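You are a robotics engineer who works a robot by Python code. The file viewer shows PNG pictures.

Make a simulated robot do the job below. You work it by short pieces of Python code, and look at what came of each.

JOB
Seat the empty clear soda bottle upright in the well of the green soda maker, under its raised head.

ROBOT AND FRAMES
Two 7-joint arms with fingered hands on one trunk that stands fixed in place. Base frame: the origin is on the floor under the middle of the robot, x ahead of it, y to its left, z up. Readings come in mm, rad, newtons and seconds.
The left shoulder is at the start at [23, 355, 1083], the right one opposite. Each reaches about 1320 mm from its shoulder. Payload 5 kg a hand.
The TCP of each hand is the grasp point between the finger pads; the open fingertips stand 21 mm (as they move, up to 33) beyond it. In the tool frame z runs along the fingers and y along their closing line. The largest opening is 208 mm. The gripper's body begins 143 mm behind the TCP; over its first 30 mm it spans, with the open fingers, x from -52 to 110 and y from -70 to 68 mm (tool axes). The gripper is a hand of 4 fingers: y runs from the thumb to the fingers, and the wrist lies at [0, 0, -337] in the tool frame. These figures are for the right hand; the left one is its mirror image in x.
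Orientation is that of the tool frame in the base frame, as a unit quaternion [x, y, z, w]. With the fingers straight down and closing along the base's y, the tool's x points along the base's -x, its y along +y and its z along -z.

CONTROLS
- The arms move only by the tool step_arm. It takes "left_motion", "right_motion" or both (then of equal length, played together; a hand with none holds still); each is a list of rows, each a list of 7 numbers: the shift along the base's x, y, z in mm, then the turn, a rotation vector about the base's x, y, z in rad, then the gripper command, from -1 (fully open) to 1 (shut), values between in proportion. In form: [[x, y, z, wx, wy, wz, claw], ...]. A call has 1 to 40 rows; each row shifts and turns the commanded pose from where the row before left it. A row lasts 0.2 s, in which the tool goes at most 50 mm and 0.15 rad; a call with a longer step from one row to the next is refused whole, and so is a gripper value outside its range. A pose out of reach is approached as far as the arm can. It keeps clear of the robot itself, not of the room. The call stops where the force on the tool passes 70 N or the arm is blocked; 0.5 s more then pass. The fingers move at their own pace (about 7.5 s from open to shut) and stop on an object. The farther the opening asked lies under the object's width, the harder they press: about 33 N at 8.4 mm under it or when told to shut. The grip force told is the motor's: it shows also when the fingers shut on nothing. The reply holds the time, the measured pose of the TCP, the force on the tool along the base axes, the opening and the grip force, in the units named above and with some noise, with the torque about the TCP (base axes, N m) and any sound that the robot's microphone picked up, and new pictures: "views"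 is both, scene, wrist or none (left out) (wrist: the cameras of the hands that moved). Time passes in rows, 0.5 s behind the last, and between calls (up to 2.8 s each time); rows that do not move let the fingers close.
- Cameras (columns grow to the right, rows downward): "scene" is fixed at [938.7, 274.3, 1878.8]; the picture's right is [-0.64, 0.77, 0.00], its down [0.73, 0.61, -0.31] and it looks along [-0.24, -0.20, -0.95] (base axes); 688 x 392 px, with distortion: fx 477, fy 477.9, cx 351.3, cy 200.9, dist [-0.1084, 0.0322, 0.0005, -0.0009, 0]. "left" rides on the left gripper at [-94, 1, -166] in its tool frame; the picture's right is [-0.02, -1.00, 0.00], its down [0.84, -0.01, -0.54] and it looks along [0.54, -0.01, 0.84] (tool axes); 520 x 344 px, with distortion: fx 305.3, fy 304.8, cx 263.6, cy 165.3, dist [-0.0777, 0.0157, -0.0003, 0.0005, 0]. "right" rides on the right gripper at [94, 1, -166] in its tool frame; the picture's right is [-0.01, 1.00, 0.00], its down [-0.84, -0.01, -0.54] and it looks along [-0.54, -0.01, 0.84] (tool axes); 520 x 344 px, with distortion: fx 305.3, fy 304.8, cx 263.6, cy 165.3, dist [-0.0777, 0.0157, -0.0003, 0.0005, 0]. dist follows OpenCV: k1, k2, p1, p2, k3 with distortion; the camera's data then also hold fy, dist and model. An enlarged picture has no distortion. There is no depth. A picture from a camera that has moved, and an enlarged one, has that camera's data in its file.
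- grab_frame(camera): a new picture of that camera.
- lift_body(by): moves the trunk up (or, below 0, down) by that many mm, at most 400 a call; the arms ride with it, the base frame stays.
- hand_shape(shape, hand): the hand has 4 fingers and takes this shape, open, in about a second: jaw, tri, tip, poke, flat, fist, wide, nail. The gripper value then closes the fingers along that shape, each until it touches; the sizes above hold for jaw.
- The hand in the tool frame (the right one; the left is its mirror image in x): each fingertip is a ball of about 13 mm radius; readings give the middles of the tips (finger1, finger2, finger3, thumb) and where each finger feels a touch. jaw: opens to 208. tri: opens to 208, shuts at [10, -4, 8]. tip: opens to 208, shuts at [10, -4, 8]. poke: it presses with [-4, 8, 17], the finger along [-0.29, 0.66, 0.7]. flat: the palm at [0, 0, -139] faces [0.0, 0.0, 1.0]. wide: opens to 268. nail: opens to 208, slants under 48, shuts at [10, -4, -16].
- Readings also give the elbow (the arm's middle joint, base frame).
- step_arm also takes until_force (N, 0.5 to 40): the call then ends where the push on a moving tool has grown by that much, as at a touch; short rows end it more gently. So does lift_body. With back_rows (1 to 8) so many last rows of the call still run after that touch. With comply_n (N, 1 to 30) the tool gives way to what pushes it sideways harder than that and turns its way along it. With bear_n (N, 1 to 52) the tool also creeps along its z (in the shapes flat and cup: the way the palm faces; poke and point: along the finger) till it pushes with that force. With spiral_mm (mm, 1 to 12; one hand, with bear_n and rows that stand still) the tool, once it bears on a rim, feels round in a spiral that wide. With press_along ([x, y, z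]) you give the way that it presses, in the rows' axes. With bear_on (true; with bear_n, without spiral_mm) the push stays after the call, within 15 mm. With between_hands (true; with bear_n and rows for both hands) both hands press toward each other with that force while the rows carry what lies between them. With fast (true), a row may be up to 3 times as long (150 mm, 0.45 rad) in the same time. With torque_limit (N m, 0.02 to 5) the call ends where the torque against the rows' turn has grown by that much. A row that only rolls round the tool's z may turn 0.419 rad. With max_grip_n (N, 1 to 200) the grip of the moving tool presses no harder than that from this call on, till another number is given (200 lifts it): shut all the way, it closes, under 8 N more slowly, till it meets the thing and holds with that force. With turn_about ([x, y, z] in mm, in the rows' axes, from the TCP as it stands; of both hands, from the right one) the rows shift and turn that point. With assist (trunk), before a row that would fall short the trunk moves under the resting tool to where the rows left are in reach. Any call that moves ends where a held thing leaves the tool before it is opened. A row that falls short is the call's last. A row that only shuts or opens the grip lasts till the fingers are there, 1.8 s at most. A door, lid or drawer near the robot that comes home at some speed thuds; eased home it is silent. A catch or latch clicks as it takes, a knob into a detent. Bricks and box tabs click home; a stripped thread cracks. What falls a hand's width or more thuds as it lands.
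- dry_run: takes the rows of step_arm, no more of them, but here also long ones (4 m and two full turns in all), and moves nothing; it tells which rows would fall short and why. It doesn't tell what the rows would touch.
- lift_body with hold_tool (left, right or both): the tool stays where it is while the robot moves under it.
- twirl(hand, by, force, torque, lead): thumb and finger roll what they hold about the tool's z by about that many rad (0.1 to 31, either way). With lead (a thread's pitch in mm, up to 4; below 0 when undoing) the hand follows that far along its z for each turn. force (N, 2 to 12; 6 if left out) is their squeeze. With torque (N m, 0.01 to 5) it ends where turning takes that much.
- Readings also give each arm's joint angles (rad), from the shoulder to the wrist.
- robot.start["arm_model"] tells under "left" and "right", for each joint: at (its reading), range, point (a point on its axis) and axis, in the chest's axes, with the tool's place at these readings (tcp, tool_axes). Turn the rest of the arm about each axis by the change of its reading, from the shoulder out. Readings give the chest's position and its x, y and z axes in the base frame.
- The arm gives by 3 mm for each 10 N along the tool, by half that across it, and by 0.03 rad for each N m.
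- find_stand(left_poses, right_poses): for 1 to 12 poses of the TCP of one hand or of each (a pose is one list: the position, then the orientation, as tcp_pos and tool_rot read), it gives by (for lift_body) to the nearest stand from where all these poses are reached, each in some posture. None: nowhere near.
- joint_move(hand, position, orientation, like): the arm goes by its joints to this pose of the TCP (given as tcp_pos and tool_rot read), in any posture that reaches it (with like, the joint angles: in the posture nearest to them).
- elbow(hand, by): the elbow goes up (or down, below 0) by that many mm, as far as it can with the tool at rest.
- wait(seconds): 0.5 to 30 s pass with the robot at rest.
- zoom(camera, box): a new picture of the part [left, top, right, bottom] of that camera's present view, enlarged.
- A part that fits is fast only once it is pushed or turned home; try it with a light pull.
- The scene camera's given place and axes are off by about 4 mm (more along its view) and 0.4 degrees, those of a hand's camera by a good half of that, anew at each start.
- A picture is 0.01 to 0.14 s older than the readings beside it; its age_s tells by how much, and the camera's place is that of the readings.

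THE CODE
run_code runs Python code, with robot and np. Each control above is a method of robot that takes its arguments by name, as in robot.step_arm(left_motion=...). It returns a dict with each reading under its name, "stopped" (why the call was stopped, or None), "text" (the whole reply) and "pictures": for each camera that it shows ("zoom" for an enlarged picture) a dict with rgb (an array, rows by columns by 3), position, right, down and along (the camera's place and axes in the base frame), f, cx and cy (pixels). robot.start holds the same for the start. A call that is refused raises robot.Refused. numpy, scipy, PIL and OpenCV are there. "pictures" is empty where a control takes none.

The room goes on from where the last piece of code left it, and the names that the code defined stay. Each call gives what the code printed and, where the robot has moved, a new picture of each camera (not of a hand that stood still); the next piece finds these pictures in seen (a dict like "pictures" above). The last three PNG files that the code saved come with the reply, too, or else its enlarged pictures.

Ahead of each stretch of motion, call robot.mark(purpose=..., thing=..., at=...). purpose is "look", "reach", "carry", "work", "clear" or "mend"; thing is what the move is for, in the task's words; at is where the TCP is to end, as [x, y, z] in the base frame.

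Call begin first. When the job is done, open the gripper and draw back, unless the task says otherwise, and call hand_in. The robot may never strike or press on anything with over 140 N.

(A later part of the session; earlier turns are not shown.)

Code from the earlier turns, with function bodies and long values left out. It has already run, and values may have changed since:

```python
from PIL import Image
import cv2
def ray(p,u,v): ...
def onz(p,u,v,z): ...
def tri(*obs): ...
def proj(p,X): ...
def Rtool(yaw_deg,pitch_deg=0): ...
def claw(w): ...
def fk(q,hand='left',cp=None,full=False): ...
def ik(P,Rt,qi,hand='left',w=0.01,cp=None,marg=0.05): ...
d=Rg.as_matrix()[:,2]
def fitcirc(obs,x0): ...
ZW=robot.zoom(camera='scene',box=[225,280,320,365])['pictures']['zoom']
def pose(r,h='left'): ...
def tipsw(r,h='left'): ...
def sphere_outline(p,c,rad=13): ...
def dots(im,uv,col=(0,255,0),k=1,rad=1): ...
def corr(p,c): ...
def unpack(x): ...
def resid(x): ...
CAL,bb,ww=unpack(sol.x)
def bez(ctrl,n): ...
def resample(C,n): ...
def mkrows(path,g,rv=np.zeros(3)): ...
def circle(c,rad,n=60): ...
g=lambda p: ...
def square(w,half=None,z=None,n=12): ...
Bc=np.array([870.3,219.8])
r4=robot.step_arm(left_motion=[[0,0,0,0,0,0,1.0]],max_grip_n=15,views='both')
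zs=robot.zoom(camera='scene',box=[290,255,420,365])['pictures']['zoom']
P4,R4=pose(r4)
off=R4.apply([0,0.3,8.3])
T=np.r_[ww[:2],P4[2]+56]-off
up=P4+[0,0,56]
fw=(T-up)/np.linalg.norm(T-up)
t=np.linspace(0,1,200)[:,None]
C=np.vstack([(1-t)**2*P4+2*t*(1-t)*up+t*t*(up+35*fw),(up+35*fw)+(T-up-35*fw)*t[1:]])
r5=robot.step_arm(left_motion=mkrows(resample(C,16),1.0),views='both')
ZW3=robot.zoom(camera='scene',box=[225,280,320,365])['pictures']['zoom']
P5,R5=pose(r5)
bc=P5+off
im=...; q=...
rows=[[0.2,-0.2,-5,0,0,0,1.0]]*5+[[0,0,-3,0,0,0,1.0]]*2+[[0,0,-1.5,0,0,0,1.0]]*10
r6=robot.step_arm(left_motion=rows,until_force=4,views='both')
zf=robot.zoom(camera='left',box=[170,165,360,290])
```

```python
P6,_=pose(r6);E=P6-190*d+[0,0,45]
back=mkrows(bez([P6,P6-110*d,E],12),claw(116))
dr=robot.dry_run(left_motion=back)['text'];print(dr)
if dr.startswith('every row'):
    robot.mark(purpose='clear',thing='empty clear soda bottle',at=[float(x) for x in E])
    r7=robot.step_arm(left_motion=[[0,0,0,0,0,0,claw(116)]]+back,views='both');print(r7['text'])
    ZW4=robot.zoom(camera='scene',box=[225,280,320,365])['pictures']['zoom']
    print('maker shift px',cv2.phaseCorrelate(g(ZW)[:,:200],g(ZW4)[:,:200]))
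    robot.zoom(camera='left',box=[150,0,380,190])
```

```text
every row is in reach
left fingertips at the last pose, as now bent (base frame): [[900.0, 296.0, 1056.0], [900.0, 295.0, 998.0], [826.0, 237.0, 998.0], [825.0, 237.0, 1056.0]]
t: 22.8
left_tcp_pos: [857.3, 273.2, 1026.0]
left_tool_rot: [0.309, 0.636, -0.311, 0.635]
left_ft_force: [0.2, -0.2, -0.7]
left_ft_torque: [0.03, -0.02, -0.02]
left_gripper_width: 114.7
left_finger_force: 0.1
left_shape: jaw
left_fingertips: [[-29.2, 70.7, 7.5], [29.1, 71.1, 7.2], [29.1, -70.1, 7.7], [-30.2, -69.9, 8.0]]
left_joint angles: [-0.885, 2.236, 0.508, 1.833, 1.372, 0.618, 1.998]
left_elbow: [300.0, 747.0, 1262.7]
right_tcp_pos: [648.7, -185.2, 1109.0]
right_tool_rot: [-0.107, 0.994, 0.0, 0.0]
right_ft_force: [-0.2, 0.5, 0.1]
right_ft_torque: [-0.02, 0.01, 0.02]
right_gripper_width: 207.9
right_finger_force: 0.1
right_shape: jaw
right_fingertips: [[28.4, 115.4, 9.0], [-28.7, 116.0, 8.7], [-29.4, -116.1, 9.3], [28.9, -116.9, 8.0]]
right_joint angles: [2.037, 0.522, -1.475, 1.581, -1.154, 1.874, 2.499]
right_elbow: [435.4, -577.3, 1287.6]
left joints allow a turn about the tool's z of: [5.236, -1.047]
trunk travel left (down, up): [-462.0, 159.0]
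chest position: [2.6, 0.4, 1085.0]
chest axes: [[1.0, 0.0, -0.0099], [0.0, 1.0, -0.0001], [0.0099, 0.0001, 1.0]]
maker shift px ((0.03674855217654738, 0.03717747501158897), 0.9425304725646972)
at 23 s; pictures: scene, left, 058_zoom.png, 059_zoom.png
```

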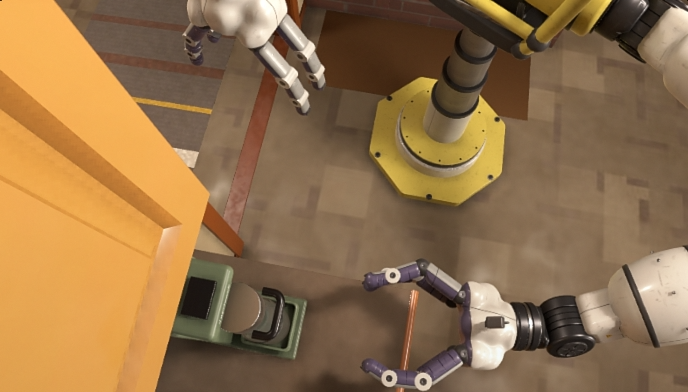

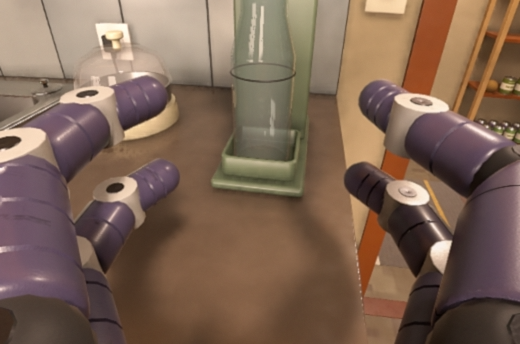

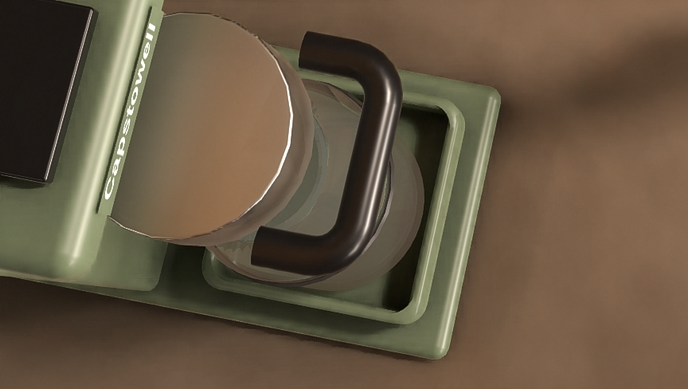

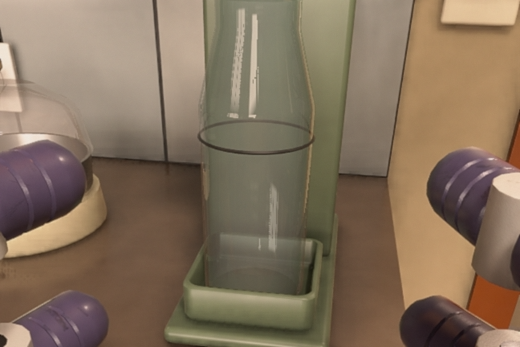

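Request:
hand_in()

```text
Handed in.
```

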